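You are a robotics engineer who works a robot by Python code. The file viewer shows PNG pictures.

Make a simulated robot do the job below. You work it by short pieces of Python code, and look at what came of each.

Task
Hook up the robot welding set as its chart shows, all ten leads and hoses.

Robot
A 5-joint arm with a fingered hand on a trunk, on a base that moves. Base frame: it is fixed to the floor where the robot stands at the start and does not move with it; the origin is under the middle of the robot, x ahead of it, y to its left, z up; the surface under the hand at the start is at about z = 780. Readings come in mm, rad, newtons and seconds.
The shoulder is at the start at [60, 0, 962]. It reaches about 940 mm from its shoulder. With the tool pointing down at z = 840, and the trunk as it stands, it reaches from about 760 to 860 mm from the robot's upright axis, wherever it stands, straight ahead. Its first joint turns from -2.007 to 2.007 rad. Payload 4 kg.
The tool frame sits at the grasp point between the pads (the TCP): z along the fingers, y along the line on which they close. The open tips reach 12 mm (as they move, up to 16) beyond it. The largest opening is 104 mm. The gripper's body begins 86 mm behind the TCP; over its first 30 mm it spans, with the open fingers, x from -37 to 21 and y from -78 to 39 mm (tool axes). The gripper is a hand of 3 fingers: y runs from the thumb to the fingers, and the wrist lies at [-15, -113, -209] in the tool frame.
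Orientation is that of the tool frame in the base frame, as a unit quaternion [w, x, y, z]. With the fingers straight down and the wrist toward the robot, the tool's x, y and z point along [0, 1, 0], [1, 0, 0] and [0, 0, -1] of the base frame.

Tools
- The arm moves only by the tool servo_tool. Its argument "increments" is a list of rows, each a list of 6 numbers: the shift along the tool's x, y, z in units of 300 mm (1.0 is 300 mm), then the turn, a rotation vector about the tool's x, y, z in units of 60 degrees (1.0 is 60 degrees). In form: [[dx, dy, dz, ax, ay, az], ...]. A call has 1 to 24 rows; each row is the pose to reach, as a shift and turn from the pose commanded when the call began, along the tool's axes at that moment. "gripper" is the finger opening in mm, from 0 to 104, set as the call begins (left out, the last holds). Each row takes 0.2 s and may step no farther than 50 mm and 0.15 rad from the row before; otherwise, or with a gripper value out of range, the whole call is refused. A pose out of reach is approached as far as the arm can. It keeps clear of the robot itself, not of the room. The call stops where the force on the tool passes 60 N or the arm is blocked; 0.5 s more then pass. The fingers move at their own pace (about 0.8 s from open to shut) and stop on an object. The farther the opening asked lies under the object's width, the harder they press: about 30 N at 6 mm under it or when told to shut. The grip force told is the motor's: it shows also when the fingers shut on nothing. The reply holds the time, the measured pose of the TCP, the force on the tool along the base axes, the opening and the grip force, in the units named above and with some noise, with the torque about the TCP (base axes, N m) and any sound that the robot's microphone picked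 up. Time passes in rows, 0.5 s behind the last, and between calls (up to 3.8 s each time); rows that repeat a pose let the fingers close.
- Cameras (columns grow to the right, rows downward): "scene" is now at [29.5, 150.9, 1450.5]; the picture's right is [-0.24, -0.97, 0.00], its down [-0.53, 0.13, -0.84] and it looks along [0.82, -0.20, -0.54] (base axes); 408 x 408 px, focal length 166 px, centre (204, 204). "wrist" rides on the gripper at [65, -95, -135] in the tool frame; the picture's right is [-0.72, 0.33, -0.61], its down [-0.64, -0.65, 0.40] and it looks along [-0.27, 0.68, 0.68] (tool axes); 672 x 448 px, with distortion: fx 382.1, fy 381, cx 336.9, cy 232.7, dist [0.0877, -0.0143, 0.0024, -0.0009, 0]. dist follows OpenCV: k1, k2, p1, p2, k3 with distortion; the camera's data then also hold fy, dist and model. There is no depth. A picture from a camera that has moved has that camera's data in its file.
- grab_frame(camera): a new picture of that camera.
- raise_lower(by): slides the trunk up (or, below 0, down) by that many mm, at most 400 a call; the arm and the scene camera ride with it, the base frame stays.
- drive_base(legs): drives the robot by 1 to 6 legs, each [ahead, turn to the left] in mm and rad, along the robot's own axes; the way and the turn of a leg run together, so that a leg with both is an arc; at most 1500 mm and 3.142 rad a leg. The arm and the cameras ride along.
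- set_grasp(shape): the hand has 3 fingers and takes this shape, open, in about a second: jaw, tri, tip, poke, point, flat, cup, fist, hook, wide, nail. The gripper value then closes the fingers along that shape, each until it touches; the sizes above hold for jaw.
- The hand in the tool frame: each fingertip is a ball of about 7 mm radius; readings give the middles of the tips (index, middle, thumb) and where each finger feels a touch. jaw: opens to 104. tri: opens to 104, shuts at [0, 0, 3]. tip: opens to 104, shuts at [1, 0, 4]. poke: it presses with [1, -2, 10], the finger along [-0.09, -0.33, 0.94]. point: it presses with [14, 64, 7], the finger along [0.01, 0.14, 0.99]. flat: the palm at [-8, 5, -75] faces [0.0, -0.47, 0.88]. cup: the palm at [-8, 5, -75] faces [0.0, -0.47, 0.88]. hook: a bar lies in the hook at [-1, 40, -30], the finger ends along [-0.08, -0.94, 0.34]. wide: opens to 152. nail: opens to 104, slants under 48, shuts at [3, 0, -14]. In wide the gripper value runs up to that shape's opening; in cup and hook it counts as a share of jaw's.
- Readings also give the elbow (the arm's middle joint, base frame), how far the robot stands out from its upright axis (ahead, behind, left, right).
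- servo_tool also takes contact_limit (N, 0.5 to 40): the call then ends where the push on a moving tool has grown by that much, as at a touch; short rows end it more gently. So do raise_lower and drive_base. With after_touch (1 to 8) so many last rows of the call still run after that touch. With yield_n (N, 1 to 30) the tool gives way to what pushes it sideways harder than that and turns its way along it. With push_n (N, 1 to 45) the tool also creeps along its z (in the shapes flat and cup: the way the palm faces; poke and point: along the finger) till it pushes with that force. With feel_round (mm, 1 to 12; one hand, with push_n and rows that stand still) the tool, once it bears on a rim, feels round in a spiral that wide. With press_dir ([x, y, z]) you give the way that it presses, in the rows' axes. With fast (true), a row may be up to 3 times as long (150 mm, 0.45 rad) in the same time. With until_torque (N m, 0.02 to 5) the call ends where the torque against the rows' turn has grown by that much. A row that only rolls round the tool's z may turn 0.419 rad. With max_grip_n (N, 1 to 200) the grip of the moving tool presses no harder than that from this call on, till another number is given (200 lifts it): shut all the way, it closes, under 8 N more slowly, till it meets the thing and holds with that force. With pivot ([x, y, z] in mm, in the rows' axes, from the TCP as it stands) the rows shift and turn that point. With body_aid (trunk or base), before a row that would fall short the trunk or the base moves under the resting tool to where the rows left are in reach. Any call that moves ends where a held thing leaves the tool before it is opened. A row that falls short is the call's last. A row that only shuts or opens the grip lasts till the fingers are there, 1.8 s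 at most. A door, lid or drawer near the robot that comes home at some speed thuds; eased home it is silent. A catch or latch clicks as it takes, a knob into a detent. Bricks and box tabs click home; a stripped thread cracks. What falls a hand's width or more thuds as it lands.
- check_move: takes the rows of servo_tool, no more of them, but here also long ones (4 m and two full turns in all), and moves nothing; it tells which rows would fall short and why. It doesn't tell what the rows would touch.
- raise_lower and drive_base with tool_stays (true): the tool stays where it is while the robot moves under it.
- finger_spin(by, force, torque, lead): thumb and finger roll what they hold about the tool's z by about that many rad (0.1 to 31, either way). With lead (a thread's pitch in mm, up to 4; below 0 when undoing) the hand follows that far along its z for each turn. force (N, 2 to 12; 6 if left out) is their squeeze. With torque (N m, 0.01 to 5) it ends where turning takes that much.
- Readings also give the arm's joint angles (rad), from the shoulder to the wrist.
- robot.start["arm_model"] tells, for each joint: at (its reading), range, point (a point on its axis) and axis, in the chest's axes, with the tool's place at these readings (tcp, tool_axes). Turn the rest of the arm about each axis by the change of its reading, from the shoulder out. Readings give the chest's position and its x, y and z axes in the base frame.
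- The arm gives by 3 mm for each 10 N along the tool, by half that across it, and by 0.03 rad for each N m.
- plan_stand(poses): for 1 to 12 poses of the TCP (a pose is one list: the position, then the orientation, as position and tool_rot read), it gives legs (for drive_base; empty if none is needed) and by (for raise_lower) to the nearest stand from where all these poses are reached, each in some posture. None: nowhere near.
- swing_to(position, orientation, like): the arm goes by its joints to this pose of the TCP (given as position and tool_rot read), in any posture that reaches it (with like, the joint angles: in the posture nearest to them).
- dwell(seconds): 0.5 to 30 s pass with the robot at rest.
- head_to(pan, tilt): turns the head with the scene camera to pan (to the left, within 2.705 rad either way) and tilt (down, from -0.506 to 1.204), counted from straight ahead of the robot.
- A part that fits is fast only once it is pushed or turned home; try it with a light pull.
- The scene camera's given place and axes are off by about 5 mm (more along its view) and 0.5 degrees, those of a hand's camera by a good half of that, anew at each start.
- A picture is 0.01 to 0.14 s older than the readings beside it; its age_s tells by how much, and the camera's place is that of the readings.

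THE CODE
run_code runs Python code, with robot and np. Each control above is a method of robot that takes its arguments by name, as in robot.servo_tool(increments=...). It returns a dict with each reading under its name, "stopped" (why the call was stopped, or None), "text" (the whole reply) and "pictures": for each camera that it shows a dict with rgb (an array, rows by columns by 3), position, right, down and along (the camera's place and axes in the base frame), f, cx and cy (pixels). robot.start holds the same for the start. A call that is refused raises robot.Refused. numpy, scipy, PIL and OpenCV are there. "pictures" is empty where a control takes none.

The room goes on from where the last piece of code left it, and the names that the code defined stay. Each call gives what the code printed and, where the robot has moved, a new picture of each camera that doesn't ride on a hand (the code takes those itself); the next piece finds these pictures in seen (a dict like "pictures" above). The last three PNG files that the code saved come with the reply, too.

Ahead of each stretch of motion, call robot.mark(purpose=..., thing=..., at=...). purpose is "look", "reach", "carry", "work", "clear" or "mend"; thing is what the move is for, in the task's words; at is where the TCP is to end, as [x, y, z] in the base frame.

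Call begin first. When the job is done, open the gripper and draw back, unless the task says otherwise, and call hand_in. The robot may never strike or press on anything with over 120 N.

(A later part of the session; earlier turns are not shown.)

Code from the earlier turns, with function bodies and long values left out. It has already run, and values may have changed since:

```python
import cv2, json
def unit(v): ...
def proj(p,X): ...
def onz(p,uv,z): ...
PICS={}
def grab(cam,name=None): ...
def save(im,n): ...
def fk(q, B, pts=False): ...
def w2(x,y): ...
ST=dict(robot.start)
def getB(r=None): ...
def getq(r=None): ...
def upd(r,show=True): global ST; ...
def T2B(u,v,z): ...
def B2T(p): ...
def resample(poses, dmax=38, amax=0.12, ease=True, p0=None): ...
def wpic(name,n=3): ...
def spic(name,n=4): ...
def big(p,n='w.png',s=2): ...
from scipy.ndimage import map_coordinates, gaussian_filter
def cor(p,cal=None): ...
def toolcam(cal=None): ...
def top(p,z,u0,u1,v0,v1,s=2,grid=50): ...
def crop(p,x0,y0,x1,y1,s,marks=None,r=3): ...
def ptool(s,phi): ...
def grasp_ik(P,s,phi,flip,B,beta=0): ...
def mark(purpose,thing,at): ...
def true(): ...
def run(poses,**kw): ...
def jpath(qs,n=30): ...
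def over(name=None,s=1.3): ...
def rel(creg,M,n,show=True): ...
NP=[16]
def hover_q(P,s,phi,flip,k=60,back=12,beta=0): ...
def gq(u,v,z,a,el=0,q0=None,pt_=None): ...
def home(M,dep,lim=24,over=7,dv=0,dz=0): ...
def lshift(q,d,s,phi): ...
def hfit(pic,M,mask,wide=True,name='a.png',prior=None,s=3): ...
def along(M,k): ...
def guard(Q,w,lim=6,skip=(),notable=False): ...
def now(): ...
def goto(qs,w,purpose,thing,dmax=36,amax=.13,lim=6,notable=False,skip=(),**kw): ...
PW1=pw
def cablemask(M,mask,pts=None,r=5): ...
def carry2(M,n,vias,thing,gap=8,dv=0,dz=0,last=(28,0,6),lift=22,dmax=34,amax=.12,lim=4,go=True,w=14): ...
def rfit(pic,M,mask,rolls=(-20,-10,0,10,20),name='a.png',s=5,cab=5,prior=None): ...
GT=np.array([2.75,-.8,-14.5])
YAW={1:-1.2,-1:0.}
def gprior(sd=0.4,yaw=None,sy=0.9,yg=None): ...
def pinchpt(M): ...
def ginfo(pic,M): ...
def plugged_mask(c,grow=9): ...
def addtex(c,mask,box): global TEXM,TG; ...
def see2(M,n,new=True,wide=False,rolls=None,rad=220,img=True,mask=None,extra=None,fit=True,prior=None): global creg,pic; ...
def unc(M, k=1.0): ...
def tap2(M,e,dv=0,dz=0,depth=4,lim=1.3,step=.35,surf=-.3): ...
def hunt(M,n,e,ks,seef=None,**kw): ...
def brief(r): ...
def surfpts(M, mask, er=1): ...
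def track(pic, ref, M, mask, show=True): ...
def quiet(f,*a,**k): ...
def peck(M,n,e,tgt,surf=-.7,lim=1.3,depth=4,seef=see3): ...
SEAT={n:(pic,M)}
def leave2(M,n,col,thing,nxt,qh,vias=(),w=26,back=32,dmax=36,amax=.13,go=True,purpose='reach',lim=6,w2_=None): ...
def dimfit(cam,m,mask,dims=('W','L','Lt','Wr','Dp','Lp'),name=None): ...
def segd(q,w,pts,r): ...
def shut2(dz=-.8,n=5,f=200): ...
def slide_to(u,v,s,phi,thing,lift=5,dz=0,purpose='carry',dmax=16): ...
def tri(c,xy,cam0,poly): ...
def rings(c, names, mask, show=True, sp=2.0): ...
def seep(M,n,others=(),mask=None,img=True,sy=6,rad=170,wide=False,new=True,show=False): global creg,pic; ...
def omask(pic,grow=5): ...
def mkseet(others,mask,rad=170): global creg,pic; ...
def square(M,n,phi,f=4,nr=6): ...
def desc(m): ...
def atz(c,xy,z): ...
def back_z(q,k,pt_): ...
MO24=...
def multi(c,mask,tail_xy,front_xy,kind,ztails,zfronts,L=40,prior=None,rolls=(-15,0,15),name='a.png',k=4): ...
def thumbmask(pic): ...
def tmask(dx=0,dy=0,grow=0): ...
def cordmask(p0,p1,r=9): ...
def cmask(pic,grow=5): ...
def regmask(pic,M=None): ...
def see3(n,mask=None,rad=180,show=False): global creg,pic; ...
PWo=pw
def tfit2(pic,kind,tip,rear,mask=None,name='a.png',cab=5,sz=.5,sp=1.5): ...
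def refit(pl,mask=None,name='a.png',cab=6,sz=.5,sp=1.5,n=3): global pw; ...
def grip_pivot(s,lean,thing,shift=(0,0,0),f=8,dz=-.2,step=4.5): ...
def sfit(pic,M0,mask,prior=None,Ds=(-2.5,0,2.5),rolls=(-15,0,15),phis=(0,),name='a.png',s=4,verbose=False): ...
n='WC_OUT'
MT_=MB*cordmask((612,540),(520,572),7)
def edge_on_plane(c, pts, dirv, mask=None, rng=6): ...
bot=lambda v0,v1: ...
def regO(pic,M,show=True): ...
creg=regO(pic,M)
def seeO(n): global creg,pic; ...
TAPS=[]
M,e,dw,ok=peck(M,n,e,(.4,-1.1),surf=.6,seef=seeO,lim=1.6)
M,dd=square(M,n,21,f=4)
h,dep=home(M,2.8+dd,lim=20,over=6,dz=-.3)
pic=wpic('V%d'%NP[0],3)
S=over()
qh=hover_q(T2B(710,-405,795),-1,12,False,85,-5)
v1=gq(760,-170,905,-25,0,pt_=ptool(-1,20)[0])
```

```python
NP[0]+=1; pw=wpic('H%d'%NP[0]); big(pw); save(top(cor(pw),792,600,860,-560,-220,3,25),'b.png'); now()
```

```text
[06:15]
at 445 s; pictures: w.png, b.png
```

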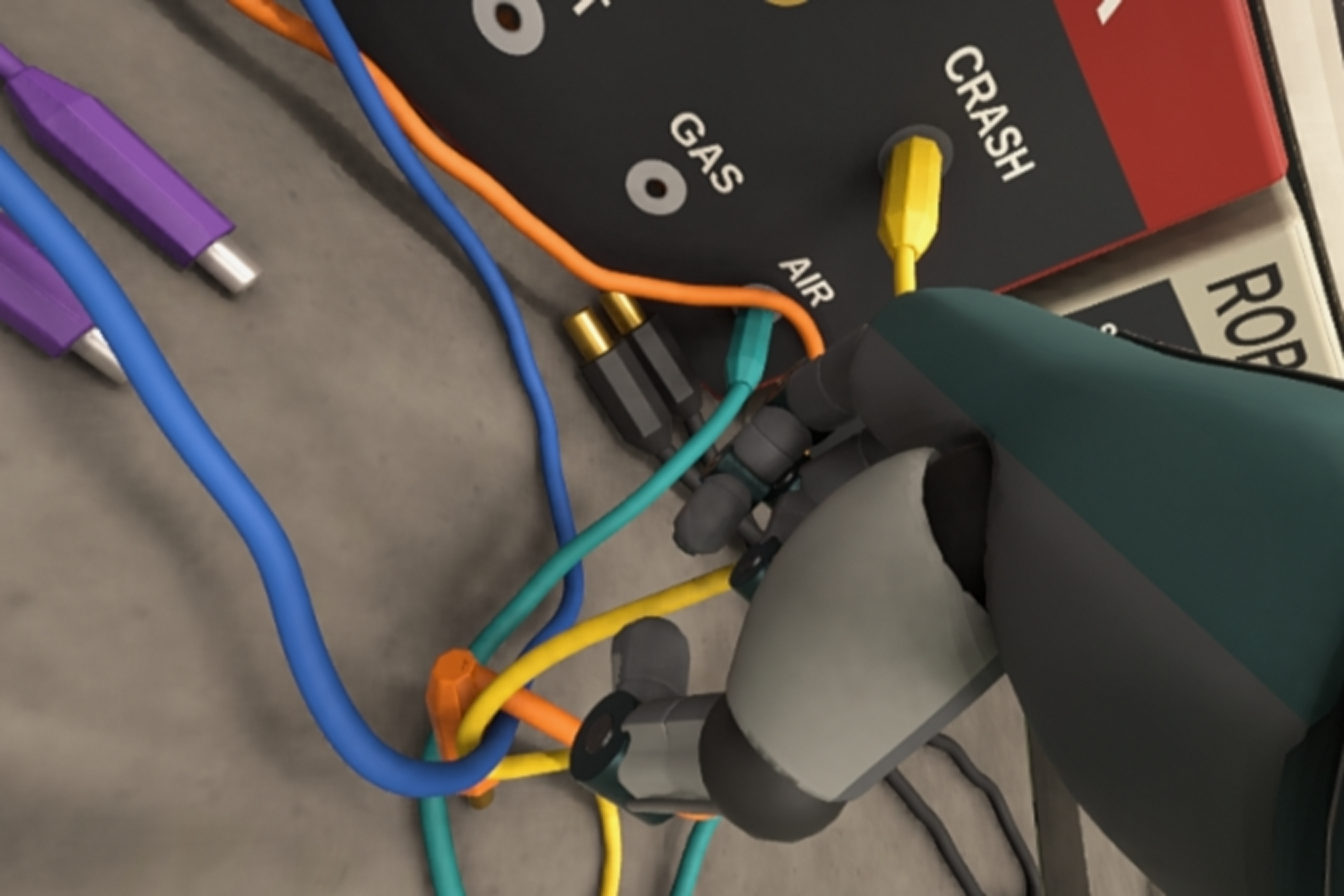

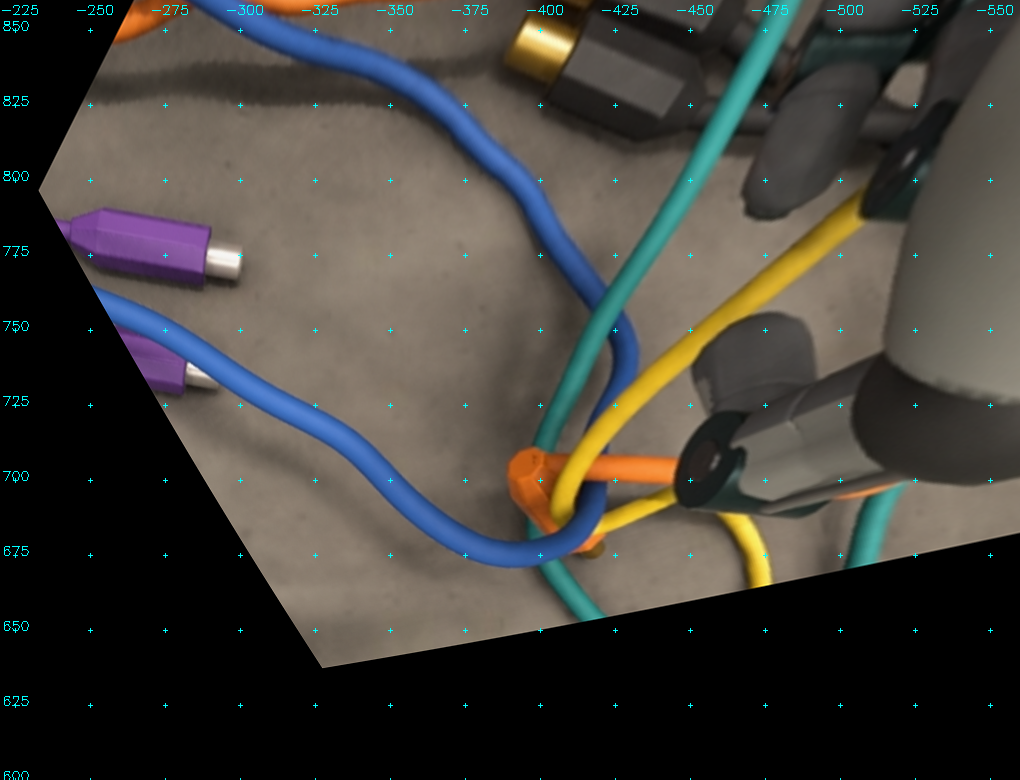

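```python
c=cor(pw); print(B2T(c['position']).round(0)); Sx=PICS['S']
def width3d(c,xy,dirxy,dia,chan):
    # 3D point of a cord from its width in the picture
    p=np.array(w2(*xy),float); d=unit(np.array(dirxy,float)); nn=np.array([-d[1],d[0]]); ts=np.arange(-16,16,.1); I=chan(c['rgb'].astype(float)); pr=np.mean([map_coordinates(I,[p[1]+d[1]*k+nn[1]*ts,p[0]+d[0]*k+nn[0]*ts],order=1) for k in range(-3,4)],0)
    lo=np.median(np.r_[pr[:25],pr[-25:]]); i0=np.abs(ts).argmin(); th=lo+(np.median(pr[i0-30:i0+30])-lo)*.4; on=(pr-th)*np.sign(pr[i0]-lo)>0; a=i0; b=i0
    while a>0 and on[a-1]: a-=1
    while b<len(ts)-1 and on[b+1]: b+=1
    ra,rb=[unit(onz(c,[p+nn*t],700)[0]-c['position']) for t in (ts[a],ts[b])]; return B2T(c['position']+unit(ra+rb)*dia/np.arccos(ra@rb)).round(0),round(ts[b]-ts[a],1)
och=lambda I:(I[...,0]-I[...,2])/(I.sum(2)+30); bch=lambda I:(I[...,2]-I[...,0])/(I.sum(2)+30); tch=lambda I:(I[...,1]-I[...,0])/(I.sum(2)+30)
print('teal on table',width3d(c,(437,850),(.15,1),7.2,tch)); print('orange',width3d(c,(552,720),(1,.5),7.2,och)); print('blue',width3d(c,(300,640),(.3,1),7.2,bch),width3d(c,(545,430),(.15,1),7.2,bch))
mk_=MO24*((och(cv2.GaussianBlur(pw['rgb'],(0,0),.7).astype(float))>-.02)).astype(np.uint8)*cordmask((560,650),(465,740),6)*cordmask((465,740),(520,768),6)*cordmask((490,690),(560,725),7)
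oA=multi(c,mk_,(458/2,662/2),(476/2,785/2),'hose',(812,822,830),(790,),rolls=(-15,5))
```

```text
[ 638. -282.  987.]
teal on table (array([ 662., -410.,  792.]), np.float64(14.9))
orange (array([ 690., -404.,  831.]), np.float64(15.8))
blue (array([ 686., -342.,  823.]), np.float64(20.7)) (array([ 794., -398.,  791.]), np.float64(10.3))
1.37 mid [ 688.2 -398.   804.2] ang -110.7 pitch -37.9 tip [ 678. -424.  782.] tail [ 695. -379.  820.]
1.38 mid [ 688.3 -398.2  803.9] ang -110.8 pitch -37.8 tip [ 678. -424.  782.] tail [ 696. -379.  820.]
1.42 mid [ 688.2 -394.8  808.1] ang -105.8 pitch -41.5 tip [ 681. -420.  785.] tail [ 694. -376.  825.]
1.47 mid [ 685.  -390.   817.3] ang -105.8 pitch -40.9 tip [ 678. -416.  794.] tail [ 690. -371.  834.]
best 1.36 mid [ 688.1 -397.7  804.9] ang -110.4 pitch -38.0 tip [ 678. -424.  783.] tail [ 695. -378.  821.]
at 445 s; pictures: a.png
```

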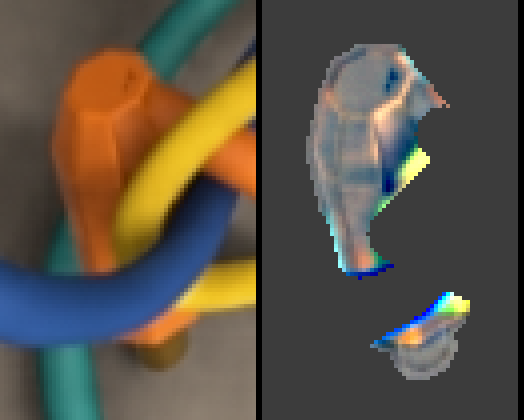

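```python
ptn=ptool(-1,24)[0]; qg=gq(693,-450,816,-90,0,pt_=ptn); p,R_=fk(qg,getB()); print('ytilt',np.degrees(np.arcsin(R_[2,1])).round(),qg.round(2))
ycord=[(834,-421,917),(790,-420,895),(745,-405,860),(705,-392,828)]
qh=back_z(qg,42,ptn); P_,Q=jpath([qh]); print(B2T(fk(qh,getB())[0]).round(0),'yellow',min(segd(x,23,ycord,2.6) for x in Q),segd(qg,20,ycord,2.6)); PWk=pw
goto([qh],20,'reach','orange hose',dmax=20)
```

```text
ytilt -9.0 [ 0.26  1.28  1.62 -0.38 -0.76]
[ 698. -441.  842.] yellow (1.9, 2) (3.9, 11)
path [('table', 63.8, (0, 30)), ('WF_CRASH', 75.3, (6, 0)), ('WF_AIR', 93.4, (6, 30))]
t 446.6 stop None T [ 701.7 -438.4  841.1] F [5.3 1.9 3.5] w 22.1 ff 0.0 q [ 0.23  1.18  1.73 -0.42 -0.73]
at 447 s; pictures: scene
```

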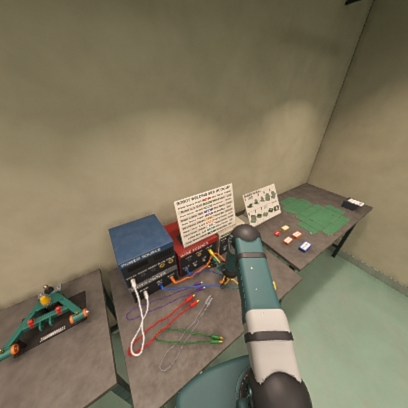

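```python
NP[0]+=1; pw=wpic('H%d'%NP[0]); big(pw); print(B2T(cor(pw)['position']).round(0)); now()
```

```text
[ 613. -319.  954.]
[06:18]
at 447 s; pictures: w.png
```

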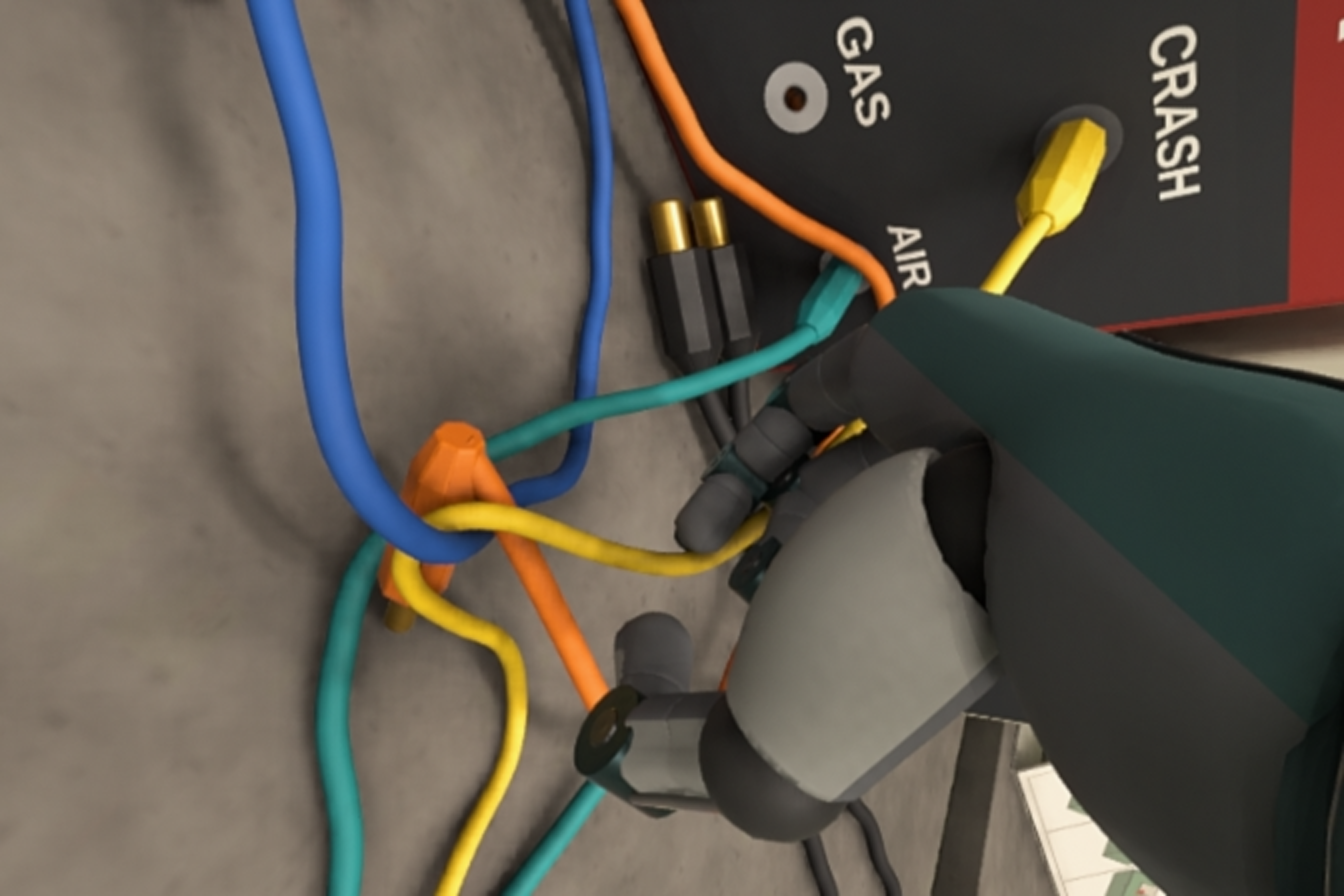

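```python
c=cor(pw); ych=lambda I:(I[...,0]+I[...,1]-2*I[...,2])/(I.sum(2)+30)
for xy,d in (((560,535),(1,.4)),((640,562),(1,.15)),((1010,265),(.6,-1)),((517,700),(0,1))): print(width3d(c,xy,d,5.6,ych))
print('orange',width3d(c,(560,620),(.5,1),7.4,och))
p,R_=true(); print('tips',[B2T(p+R_@np.array(t)).round(0) for t in ST['fingertips']]); print(B2T(ST['wrist_torque']),R_.T@np.array(ST['ft_force']))
save(crop(pw,310,170,470,320,6),'b.png'); S=over(); save(crop(S,180,230,260,300,12),'s.png')
```

```text
(array([ 695., -405.,  839.]), np.float64(13.3))
(array([ 709., -427.,  841.]), np.float64(11.9))
(array([ 768., -397.,  919.]), np.float64(14.2))
(array([ 678., -445.,  811.]), np.float64(11.7))
orange (array([ 695., -436.,  819.]), np.float64(15.4))
tips [array([ 723., -430.,  852.]), array([ 704., -426.,  890.]), array([ 686., -430.,  858.])]
[-0.014 -0.048  0.04 ] [ 0.069  4.905 -4.498]
at 447 s; pictures: b.png, o2.png, s.png
```

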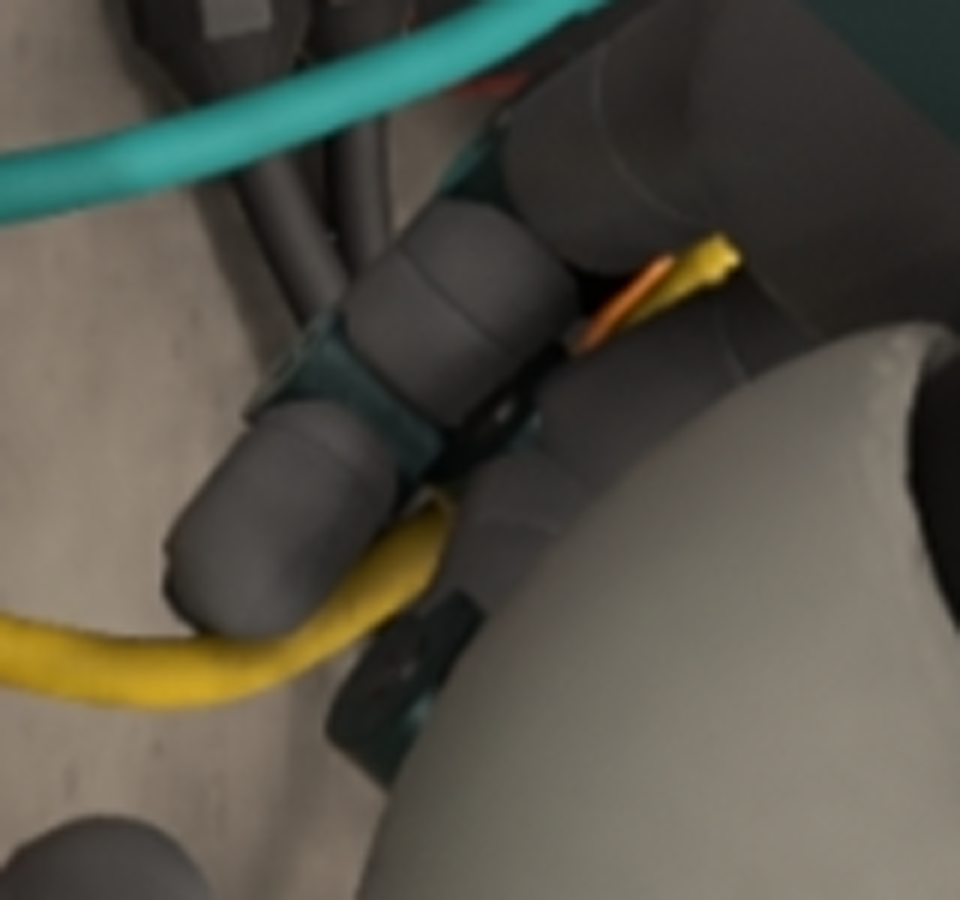

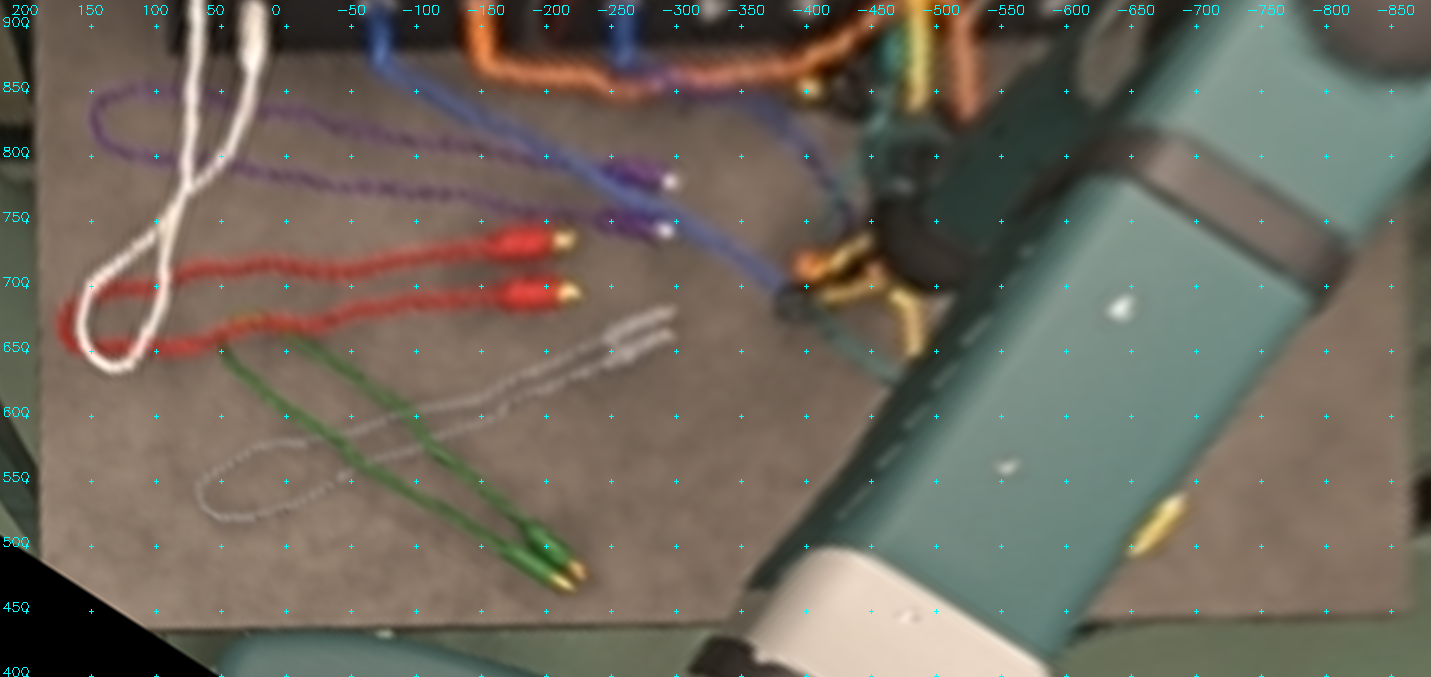

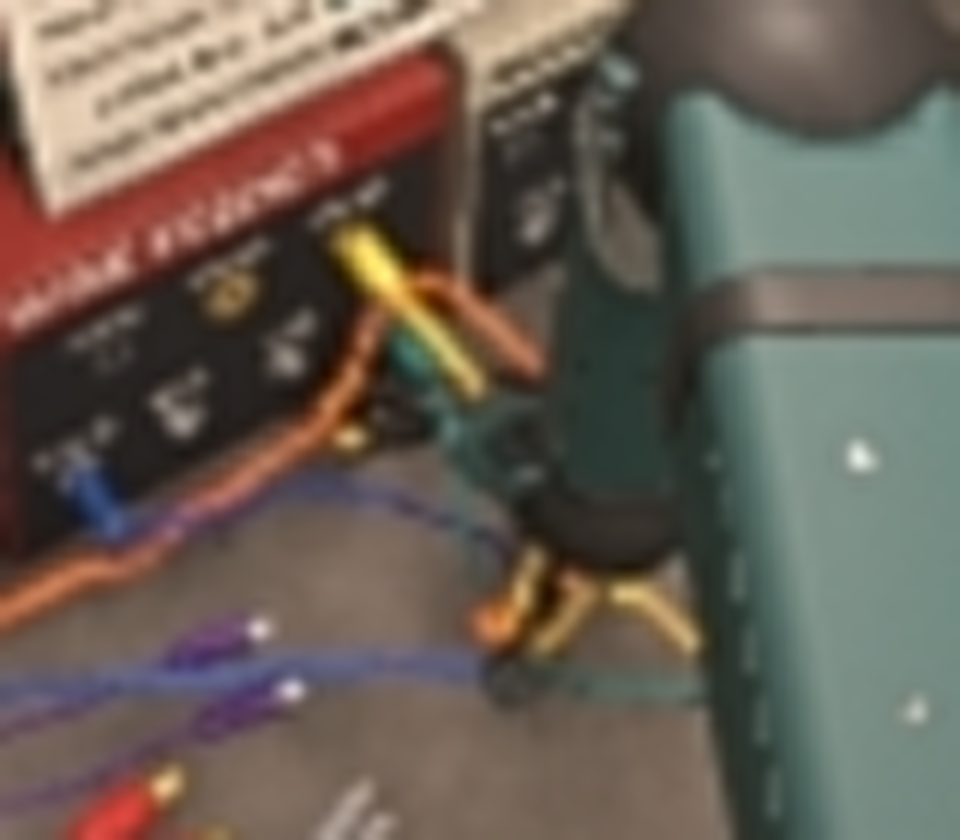

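```python
B=getB(); q=getq(); qa=np.array([0.18,1.11,1.82,-0.45,-0.34]); qa=getq(PWk['read']); qb=lshift(qa,T2B(-4,28,16),-1,12)
P_,Q=jpath([qa,qb]); mark('mend','yellow lead caught on a finger',fk(qb,B)[0]); r=run(resample(P_,10,.08),contact_limit=4)
NP[0]+=1; pw=wpic('H%d'%NP[0]); big(pw)
```

```text
t 451.0 stop None T [ 703.7 -371.6  875.2] F [-0.2 -0.3  0.6] w 20.2 ff 0.0 q [ 0.15  1.05  1.91 -0.49 -0.34]
at 451 s; pictures: scene, w.png
```

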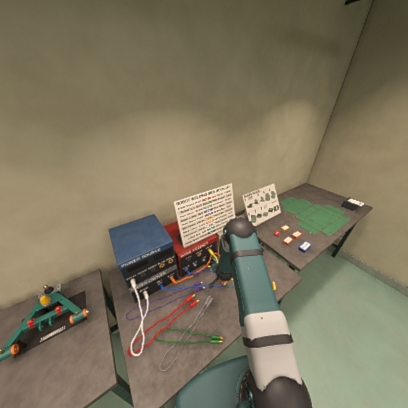

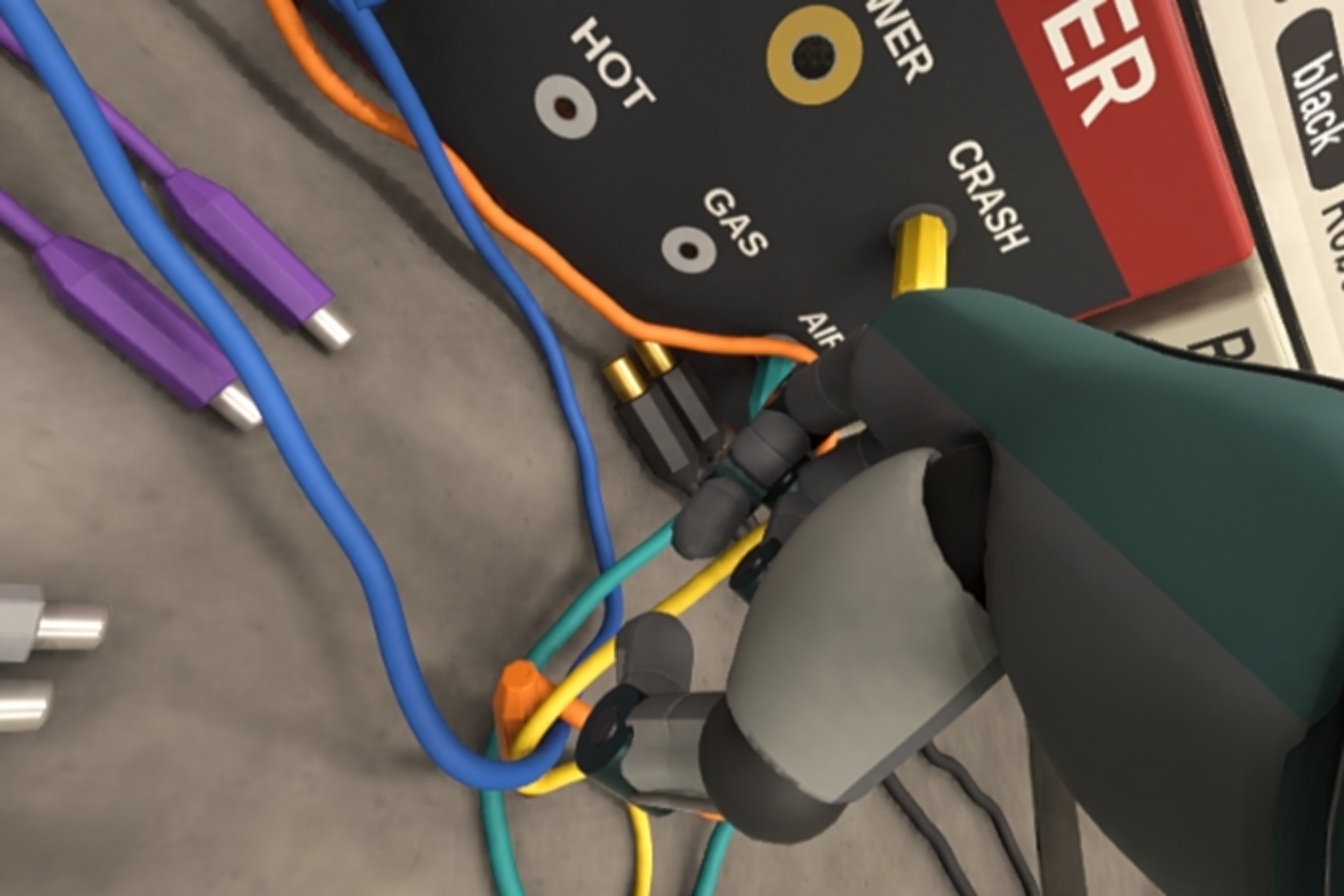

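```python
def tri2(ca,xy,cb,polyb):
    pb=np.array(polyb,float); pb=np.vstack([np.linspace(a,b,25) for a,b in zip(pb[:-1],pb[1:])]); X=onz(cb,[w2(*x) for x in pb],700); return tri(ca,xy,cb,X)
def tris(ca,xy,Sx,topo):
    P=np.array([T2B(u,v,788) for u,v in topo]); return tri(ca,xy,Sx,np.vstack([np.linspace(a,b,20) for a,b in zip(P[:-1],P[1:])]))
ck=cor(PWk); c=cor(pw); print(B2T(Sx['position']).round(0))
topoY=[(915,-485),(875,-478),(835,-450),(795,-422),(755,-403),(707,-400)]
for xy in ((490,700),(550,655),(620,615),(725,578)): print('yellow',tris(ck,xy,Sx,topoY),width3d(ck,xy,(1,-.5),5.6,ych))
topoO=[(707,-405),(711,-430),(709,-470),(708,-500),(720,-525),(740,-547),(775,-550),(815,-535),(860,-520)]
c2=cor(PICS['H%d'%(NP[0]-1)])
for xy in ((520,550),(560,620),(590,680)): print('orange',tris(c2,xy,Sx,topoO),width3d(c2,xy,(.5,1),7.4,och))
print(tris(ck,(700,817),Sx,topoO))
```

```text
[ 251.   22. 1779.]
yellow (array([ 685., -377.,  842.]), np.float64(0.4)) (array([ 664., -333.,  908.]), np.float64(24.1))
yellow (array([ 685., -363.,  877.]), np.float64(0.7)) (array([ 701., -389.,  842.]), np.float64(11.9))
yellow (array([ 682., -351.,  908.]), np.float64(0.5)) (array([ 713., -400.,  851.]), np.float64(11.4))
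yellow (array([ 677., -339.,  937.]), np.float64(0.2)) (array([ 725., -409.,  875.]), np.float64(11.6))
orange (array([ 691., -406.,  830.]), np.float64(0.3)) (array([ 699., -414.,  818.]), np.float64(16.1))
orange (array([ 696., -437.,  818.]), np.float64(0.1)) (array([ 695., -436.,  819.]), np.float64(15.4))
orange (array([ 755., -565.,  711.]), np.float64(0.0)) (array([ 688., -448.,  826.]), np.float64(15.6))
(array([ 677., -433.,  858.]), np.float64(0.0))
at 451 s; pictures: none, as the robot has not moved
```

```python
ycord=[(688,-385,825),(701,-390,842),(713,-400,852),(727,-408,876),(760,-418,903),(834,-421,917)]; B=getB()
qg=grasp_ik(T2B(698,-466,814),-1,5,False,B)[0]; qs=[grasp_ik(T2B(*p),-1,ph,False,B)[0] for p,ph in (((665,-372,892),10),((655,-435,885),6),((688,-466,852),5))]
P_,Q=jpath(qs); print([segd(x,20,ycord,2.8)[0] for x in Q[::8]],segd(qg,20,ycord,2.8))
goto(qs,20,'reach','orange hose',dmax=18)
```

```text
[26.0, 33.9, 38.6, 38.2, 34.7, 36.6, 44.2, 48.4, 48.3, 48.6, 48.0, 46.5] (37.4, 42)
path [('table', 64.0, (0, 90)), ('WF_CRASH', 93.7, (6, 0)), ('WF_AIR', 109.8, (6, 90))]
t 453.6 stop None T [ 689.7 -472.1  836.4] F [-1.   0.9  0.7] w 20.2 ff 0.1 q [ 0.33  1.19  1.68 -0.38 -0.15]
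at 454 s; pictures: scene
```

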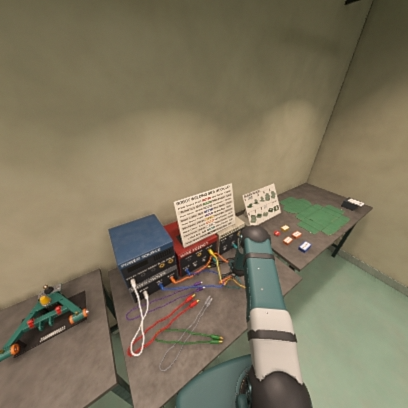

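```python
NP[0]+=1; pw=wpic('H%d'%NP[0]); big(pw); print(B2T(cor(pw)['position']).round(0)); now()
```

```text
[ 643. -352.  971.]
[06:20]
at 454 s; pictures: w.png
```

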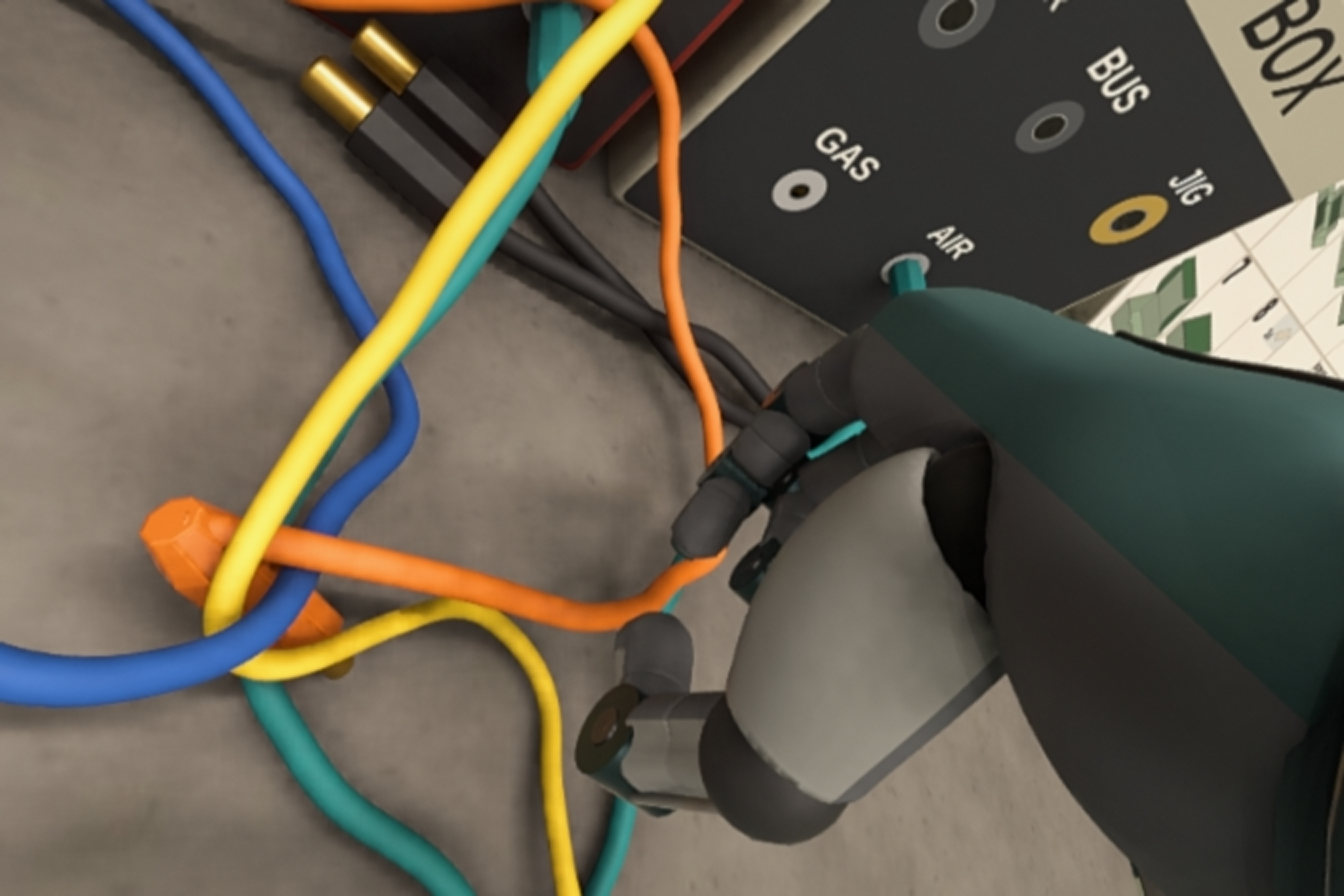

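```python
c=cor(pw); S=spic('S2',3)
for xy,d in (((370,558),(1,.25)),((450,580),(1,.3)),((530,607),(1,.3)),((590,618),(1,0))): print(width3d(c,xy,d,7.4,och),tris(c,xy,Sx,topoO),tri2(c,xy,c2,[(490,490),(520,550),(560,620),(600,700)]))
for xy,d in (((400,625),(1,-.4)),((548,720),(0,1))): print('yellow',width3d(c,xy,d,5.6,ych))
print('teal',width3d(c,(350,805),(1,.9),7.4,tch))
```

```text
(array([ 691., -407.,  829.]), np.float64(20.0)) (array([ 692., -408.,  828.]), np.float64(0.2)) (array([ 692., -408.,  828.]), np.float64(0.0))
(array([ 679., -410.,  857.]), np.float64(23.4)) (array([ 686., -418.,  841.]), np.float64(0.1)) (array([ 690., -424.,  828.]), np.float64(0.2))
(array([ 693., -456.,  810.]), np.float64(15.3)) (array([ 679., -427.,  854.]), np.float64(0.3)) (array([ 686., -443.,  830.]), np.float64(0.2))
(array([ 690., -468.,  818.]), np.float64(15.1)) (array([ 678., -440.,  855.]), np.float64(0.2)) (array([ 690., -468.,  817.]), np.float64(4.1))
yellow (array([ 681., -416.,  824.]), np.float64(14.2))
yellow (array([ 667., -465.,  805.]), np.float64(11.6))
teal (array([ 651., -430.,  777.]), np.float64(20.1))
at 454 s; pictures: none, as the robot has not moved
```

```python
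qg=grasp_ik(T2B(690.5,-471,818.5),-1,8,False,B)[0]; P_,Q=jpath([qg]); mark('reach','orange hose',fk(qg,B)[0]); run(resample(P_,6,.05),contact_limit=2.5)
NP[0]+=1; pw=wpic('H%d'%NP[0]); save(crop(pw,150,180,450,420,4),'w.png'); c=cor(pw)
p,R_=true(); print(B2T(p+R_@GT).round(1)); print((proj(toolcam(),[GT,GT+[0,0,5],GT+[0,5,0],GT+[10,0,0]])-[150,180])*4)
```

```text
t 455.5 stop None T [ 690.3 -473.2  806.1] F [-0.2 -0.2 -0.4] w 20.2 ff 0.0 q [ 0.32  1.29  1.61 -0.41 -0.22]
[ 690.9 -468.9  819.2]
[[763.168 455.853]
 [735.888 468.811]
 [777.233 422.424]
 [698.301 401.259]]
at 456 s; pictures: scene, w.png
```

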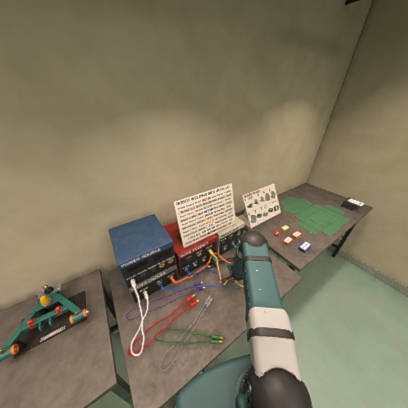

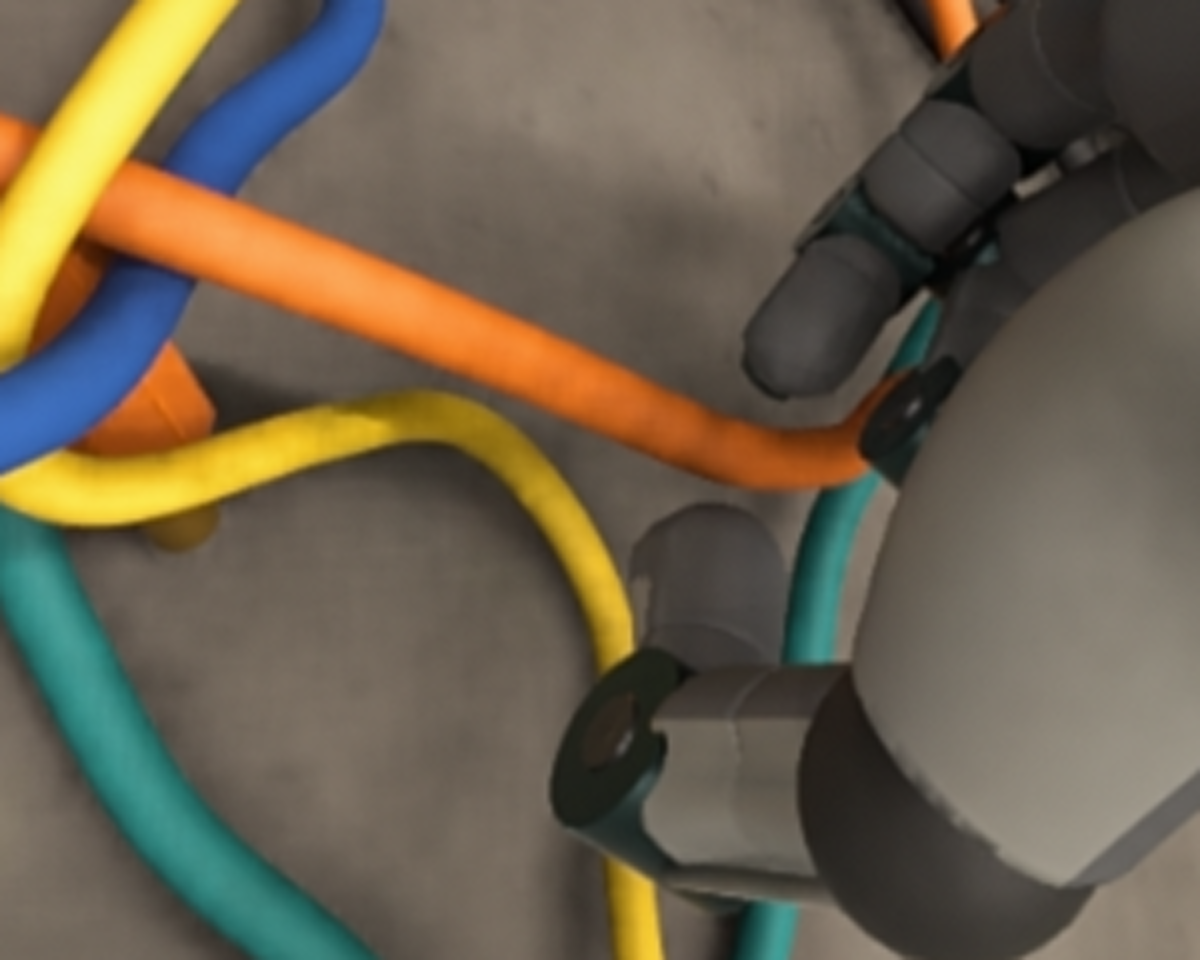

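```python
cp=cor(PICS['H%d'%(NP[0]-1)]); z2=lambda x,y:((150+x/4)*2,(180+y/4)*2)
poly=[(300,543),(370,560),(450,583),(530,607),(565,615),(595,618),(630,612),(665,590)]
for xy,d in (((400,308),(1,.4)),((550,370),(1,.42)),((660,420),(1,.45)),((740,452),(1,.3))):
    a=width3d(c,z2(*xy),d,7.4,och)[0]; b,g=tri2(c,z2(*xy),cp,poly); print(a,b,g,(R_.T@(T2B(*a)-p)-GT).round(1),(R_.T@(T2B(*b)-p)-GT).round(1))
```

```text
[ 691. -416.  827.] [ 690. -414.  830.] 0.2 [ 45.5 -24.4 -13.8] [ 46.4 -26.2 -17. ]
[ 693. -437.  821.] [ 686. -427.  834.] 0.2 [ 28.7 -12.9  -5.6] [ 32.6 -23.7 -19.2]
[ 692. -454.  819.] [ 685. -440.  834.] 0.0 [13.6 -5.9 -1.6] [ 20.7 -18.6 -17.6]
[ 691. -466.  818.] [ 685. -453.  832.] 0.0 [ 2.7 -1.2  0.9] [  9.6 -12.6 -14.1]
at 456 s; pictures: none, as the robot has not moved
```

```python
for xy,d in (((60,640),(.5,1)),((140,790),(.7,1)),((270,915),(1,.7))): print('teal',width3d(c,z2(*xy),d,7.4,tch))
Pv=[k for k in PICS if k[0]=='V']; p_=SEAT['WF_CRASH'][0]; 
for k in Pv[-22:]: print(k,B2T(cor(PICS[k])['position']).round(0),end='; ')
print()
cw=cor(PW1); print('orange at BACK (tail 834,-139,841)',width3d(cw,(825,160),(-.6,1),7.4,och),'on table',width3d(cw,(695,440),(0,1),7.4,och))
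cw=cor(PWo); print('teal table',width3d(cw,(296,400),(0,1),7.4,tch),'blue table',width3d(cw,(690,195),(-.5,1),7.4,bch),'orange near tail z800',width3d(cw,(530,505),(-.45,1),7.4,och))
```

```text
teal (array([ 670., -413.,  776.]), np.float64(22.0))
teal (array([ 657., -425.,  775.]), np.float64(21.9))
teal (array([ 646., -439.,  778.]), np.float64(21.9))
V89 [ 851. -458. 1000.]; V90 [ 857. -458. 1001.]; V91 [ 852. -468. 1006.]; V92 [ 865. -467. 1006.]; V102 [ 739. -442. 1058.]; V103 [ 736. -442. 1047.]; V104 [ 735. -441. 1046.]; V105 [ 738. -442. 1045.]; V106 [ 740. -441. 1044.]; V107 [ 743. -441. 1046.]; V108 [ 746. -441. 1047.]; V109 [ 746. -441. 1047.]; V110 [ 743. -449. 1043.]; V111 [ 750. -448. 1043.]; V118 [729. -88. 975.]; V119 [727. -81. 972.]; V120 [727. -80. 973.]; V121 [731. -82. 976.]; V122 [731. -80. 975.]; V123 [728. -82. 972.]; V124 [732. -81. 971.]; V125 [750. -90. 975.]; 
orange at BACK (tail 834,-139,841) (array([ 771., -193.,  849.]), np.float64(11.2)) on table (array([ 807., -279.,  795.]), np.float64(9.6))
teal table (array([ 609., -553.,  777.]), np.float64(14.0)) blue table (array([ 605., -412.,  787.]), np.float64(11.1)) orange near tail z800 (array([ 668., -511.,  851.]), np.float64(15.8))
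at 456 s; pictures: none, as the robot has not moved
```

```python
d_=np.array([0,-1.5,-2.5])/300; r=upd(robot.servo_tool(increments=[list(d_)+[0,0,0]]*4,gripper=0,max_grip_n=12),False); brief(r); print(ST['fingertips'])
NP[0]+=1; pw=wpic('G%d'%NP[0]); save(crop(pw,150,180,450,420,4),'w.png')
```

```text
t 456.8 stop None T [ 689.5 -473.2  808.1] F [ 0.7 -0.2 -0.5] w 4.9 ff 12.0 q [ 0.32  1.28  1.62 -0.41 -0.22]
[[3.8, 8.5, -12.6], [-9.3, -4.2, -47.9], [1.8, -13.2, -14.4]]
at 457 s; pictures: scene, w.png
```

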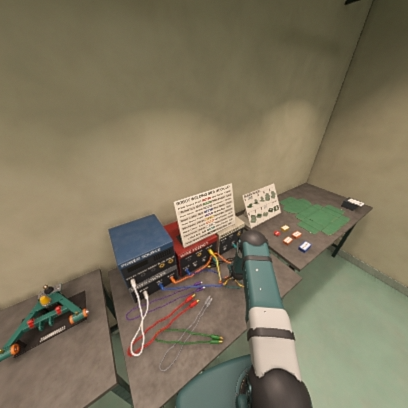

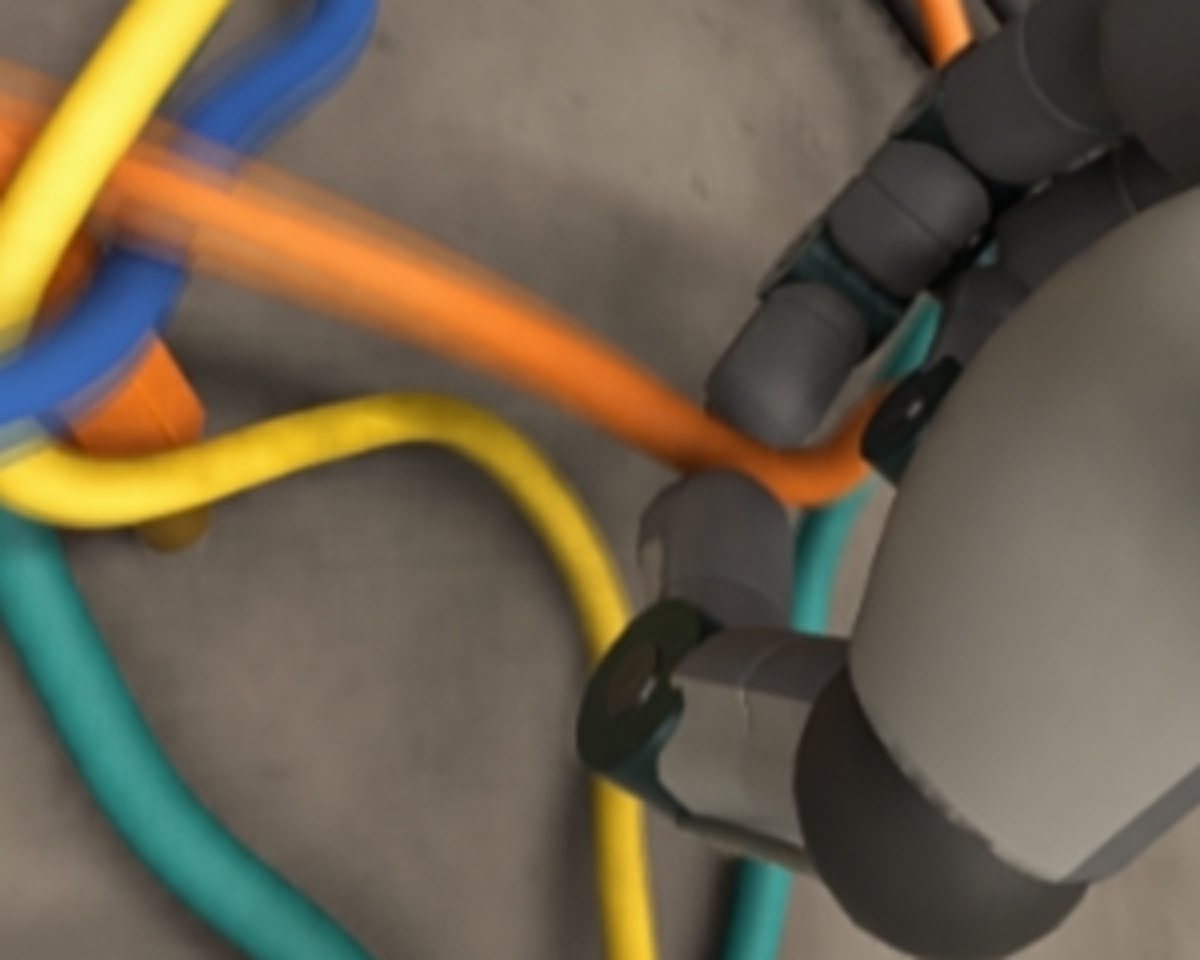

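```python
NP[0]+=1; pw=wpic('G%d'%NP[0]); big(pw); print(grab('wrist').keys())
```

```text
dict_keys(['position', 'right', 'down', 'along', 'f', 'cx', 'cy', 'fy', 'dist', 'model', 'age_s', 'rgb', 'read'])
at 457 s; pictures: w.png
```

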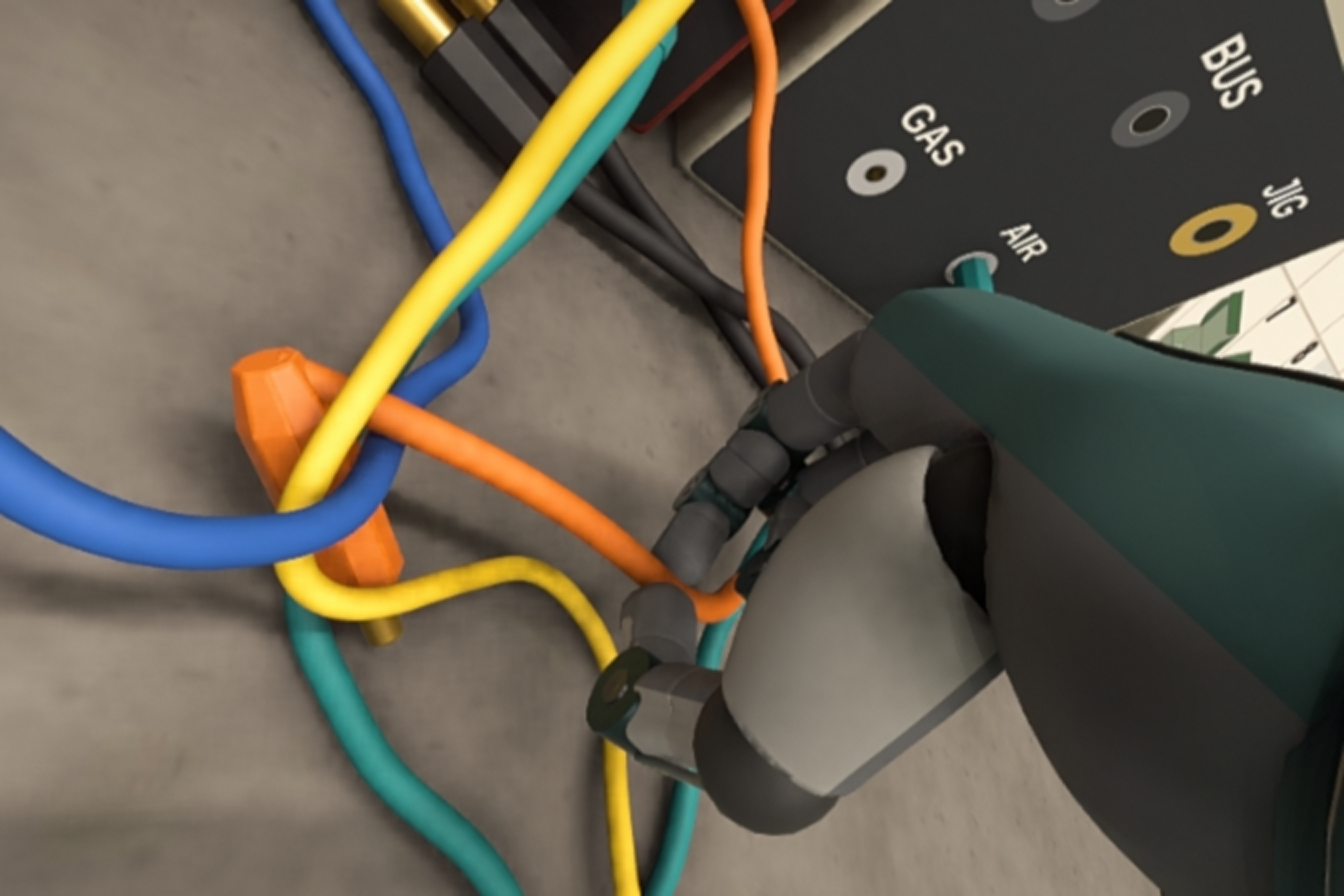

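```python
def drag(pts,s,phi,thing,purpose='work',step=6,lim=5,**kw):
    B=getB(); qs=[grasp_ik(T2B(*p),s,ph,False,B)[0] for p,ph in zip(pts,phi if hasattr(phi,'__len__') else [phi]*len(pts))]; P_,Q=jpath(qs); guard(Q,8,kw.pop('g',3)); mark(purpose,thing,fk(qs[-1],B)[0])
    if lim: kw['contact_limit']=lim
    return run(resample(P_,step,.07),**kw)
drag([(690,-516,817)],-1,12,'orange hose, draw its plug out of the loops')
NP[0]+=1; pw=wpic('G%d'%NP[0],2); big(pw)
```

```text
path [('table', 28.9, (0, 30)), ('WF_AIR', 103.1, (6, 0)), ('WF_CRASH', 112.7, (11, 0))]
t 459.6 stop None T [ 688.3 -520.7  804.6] F [0.7 1.9 0.3] w 2.5 ff 11.8 q [ 0.38  1.32  1.51 -0.36 -0.34]
at 460 s; pictures: scene, w.png
```

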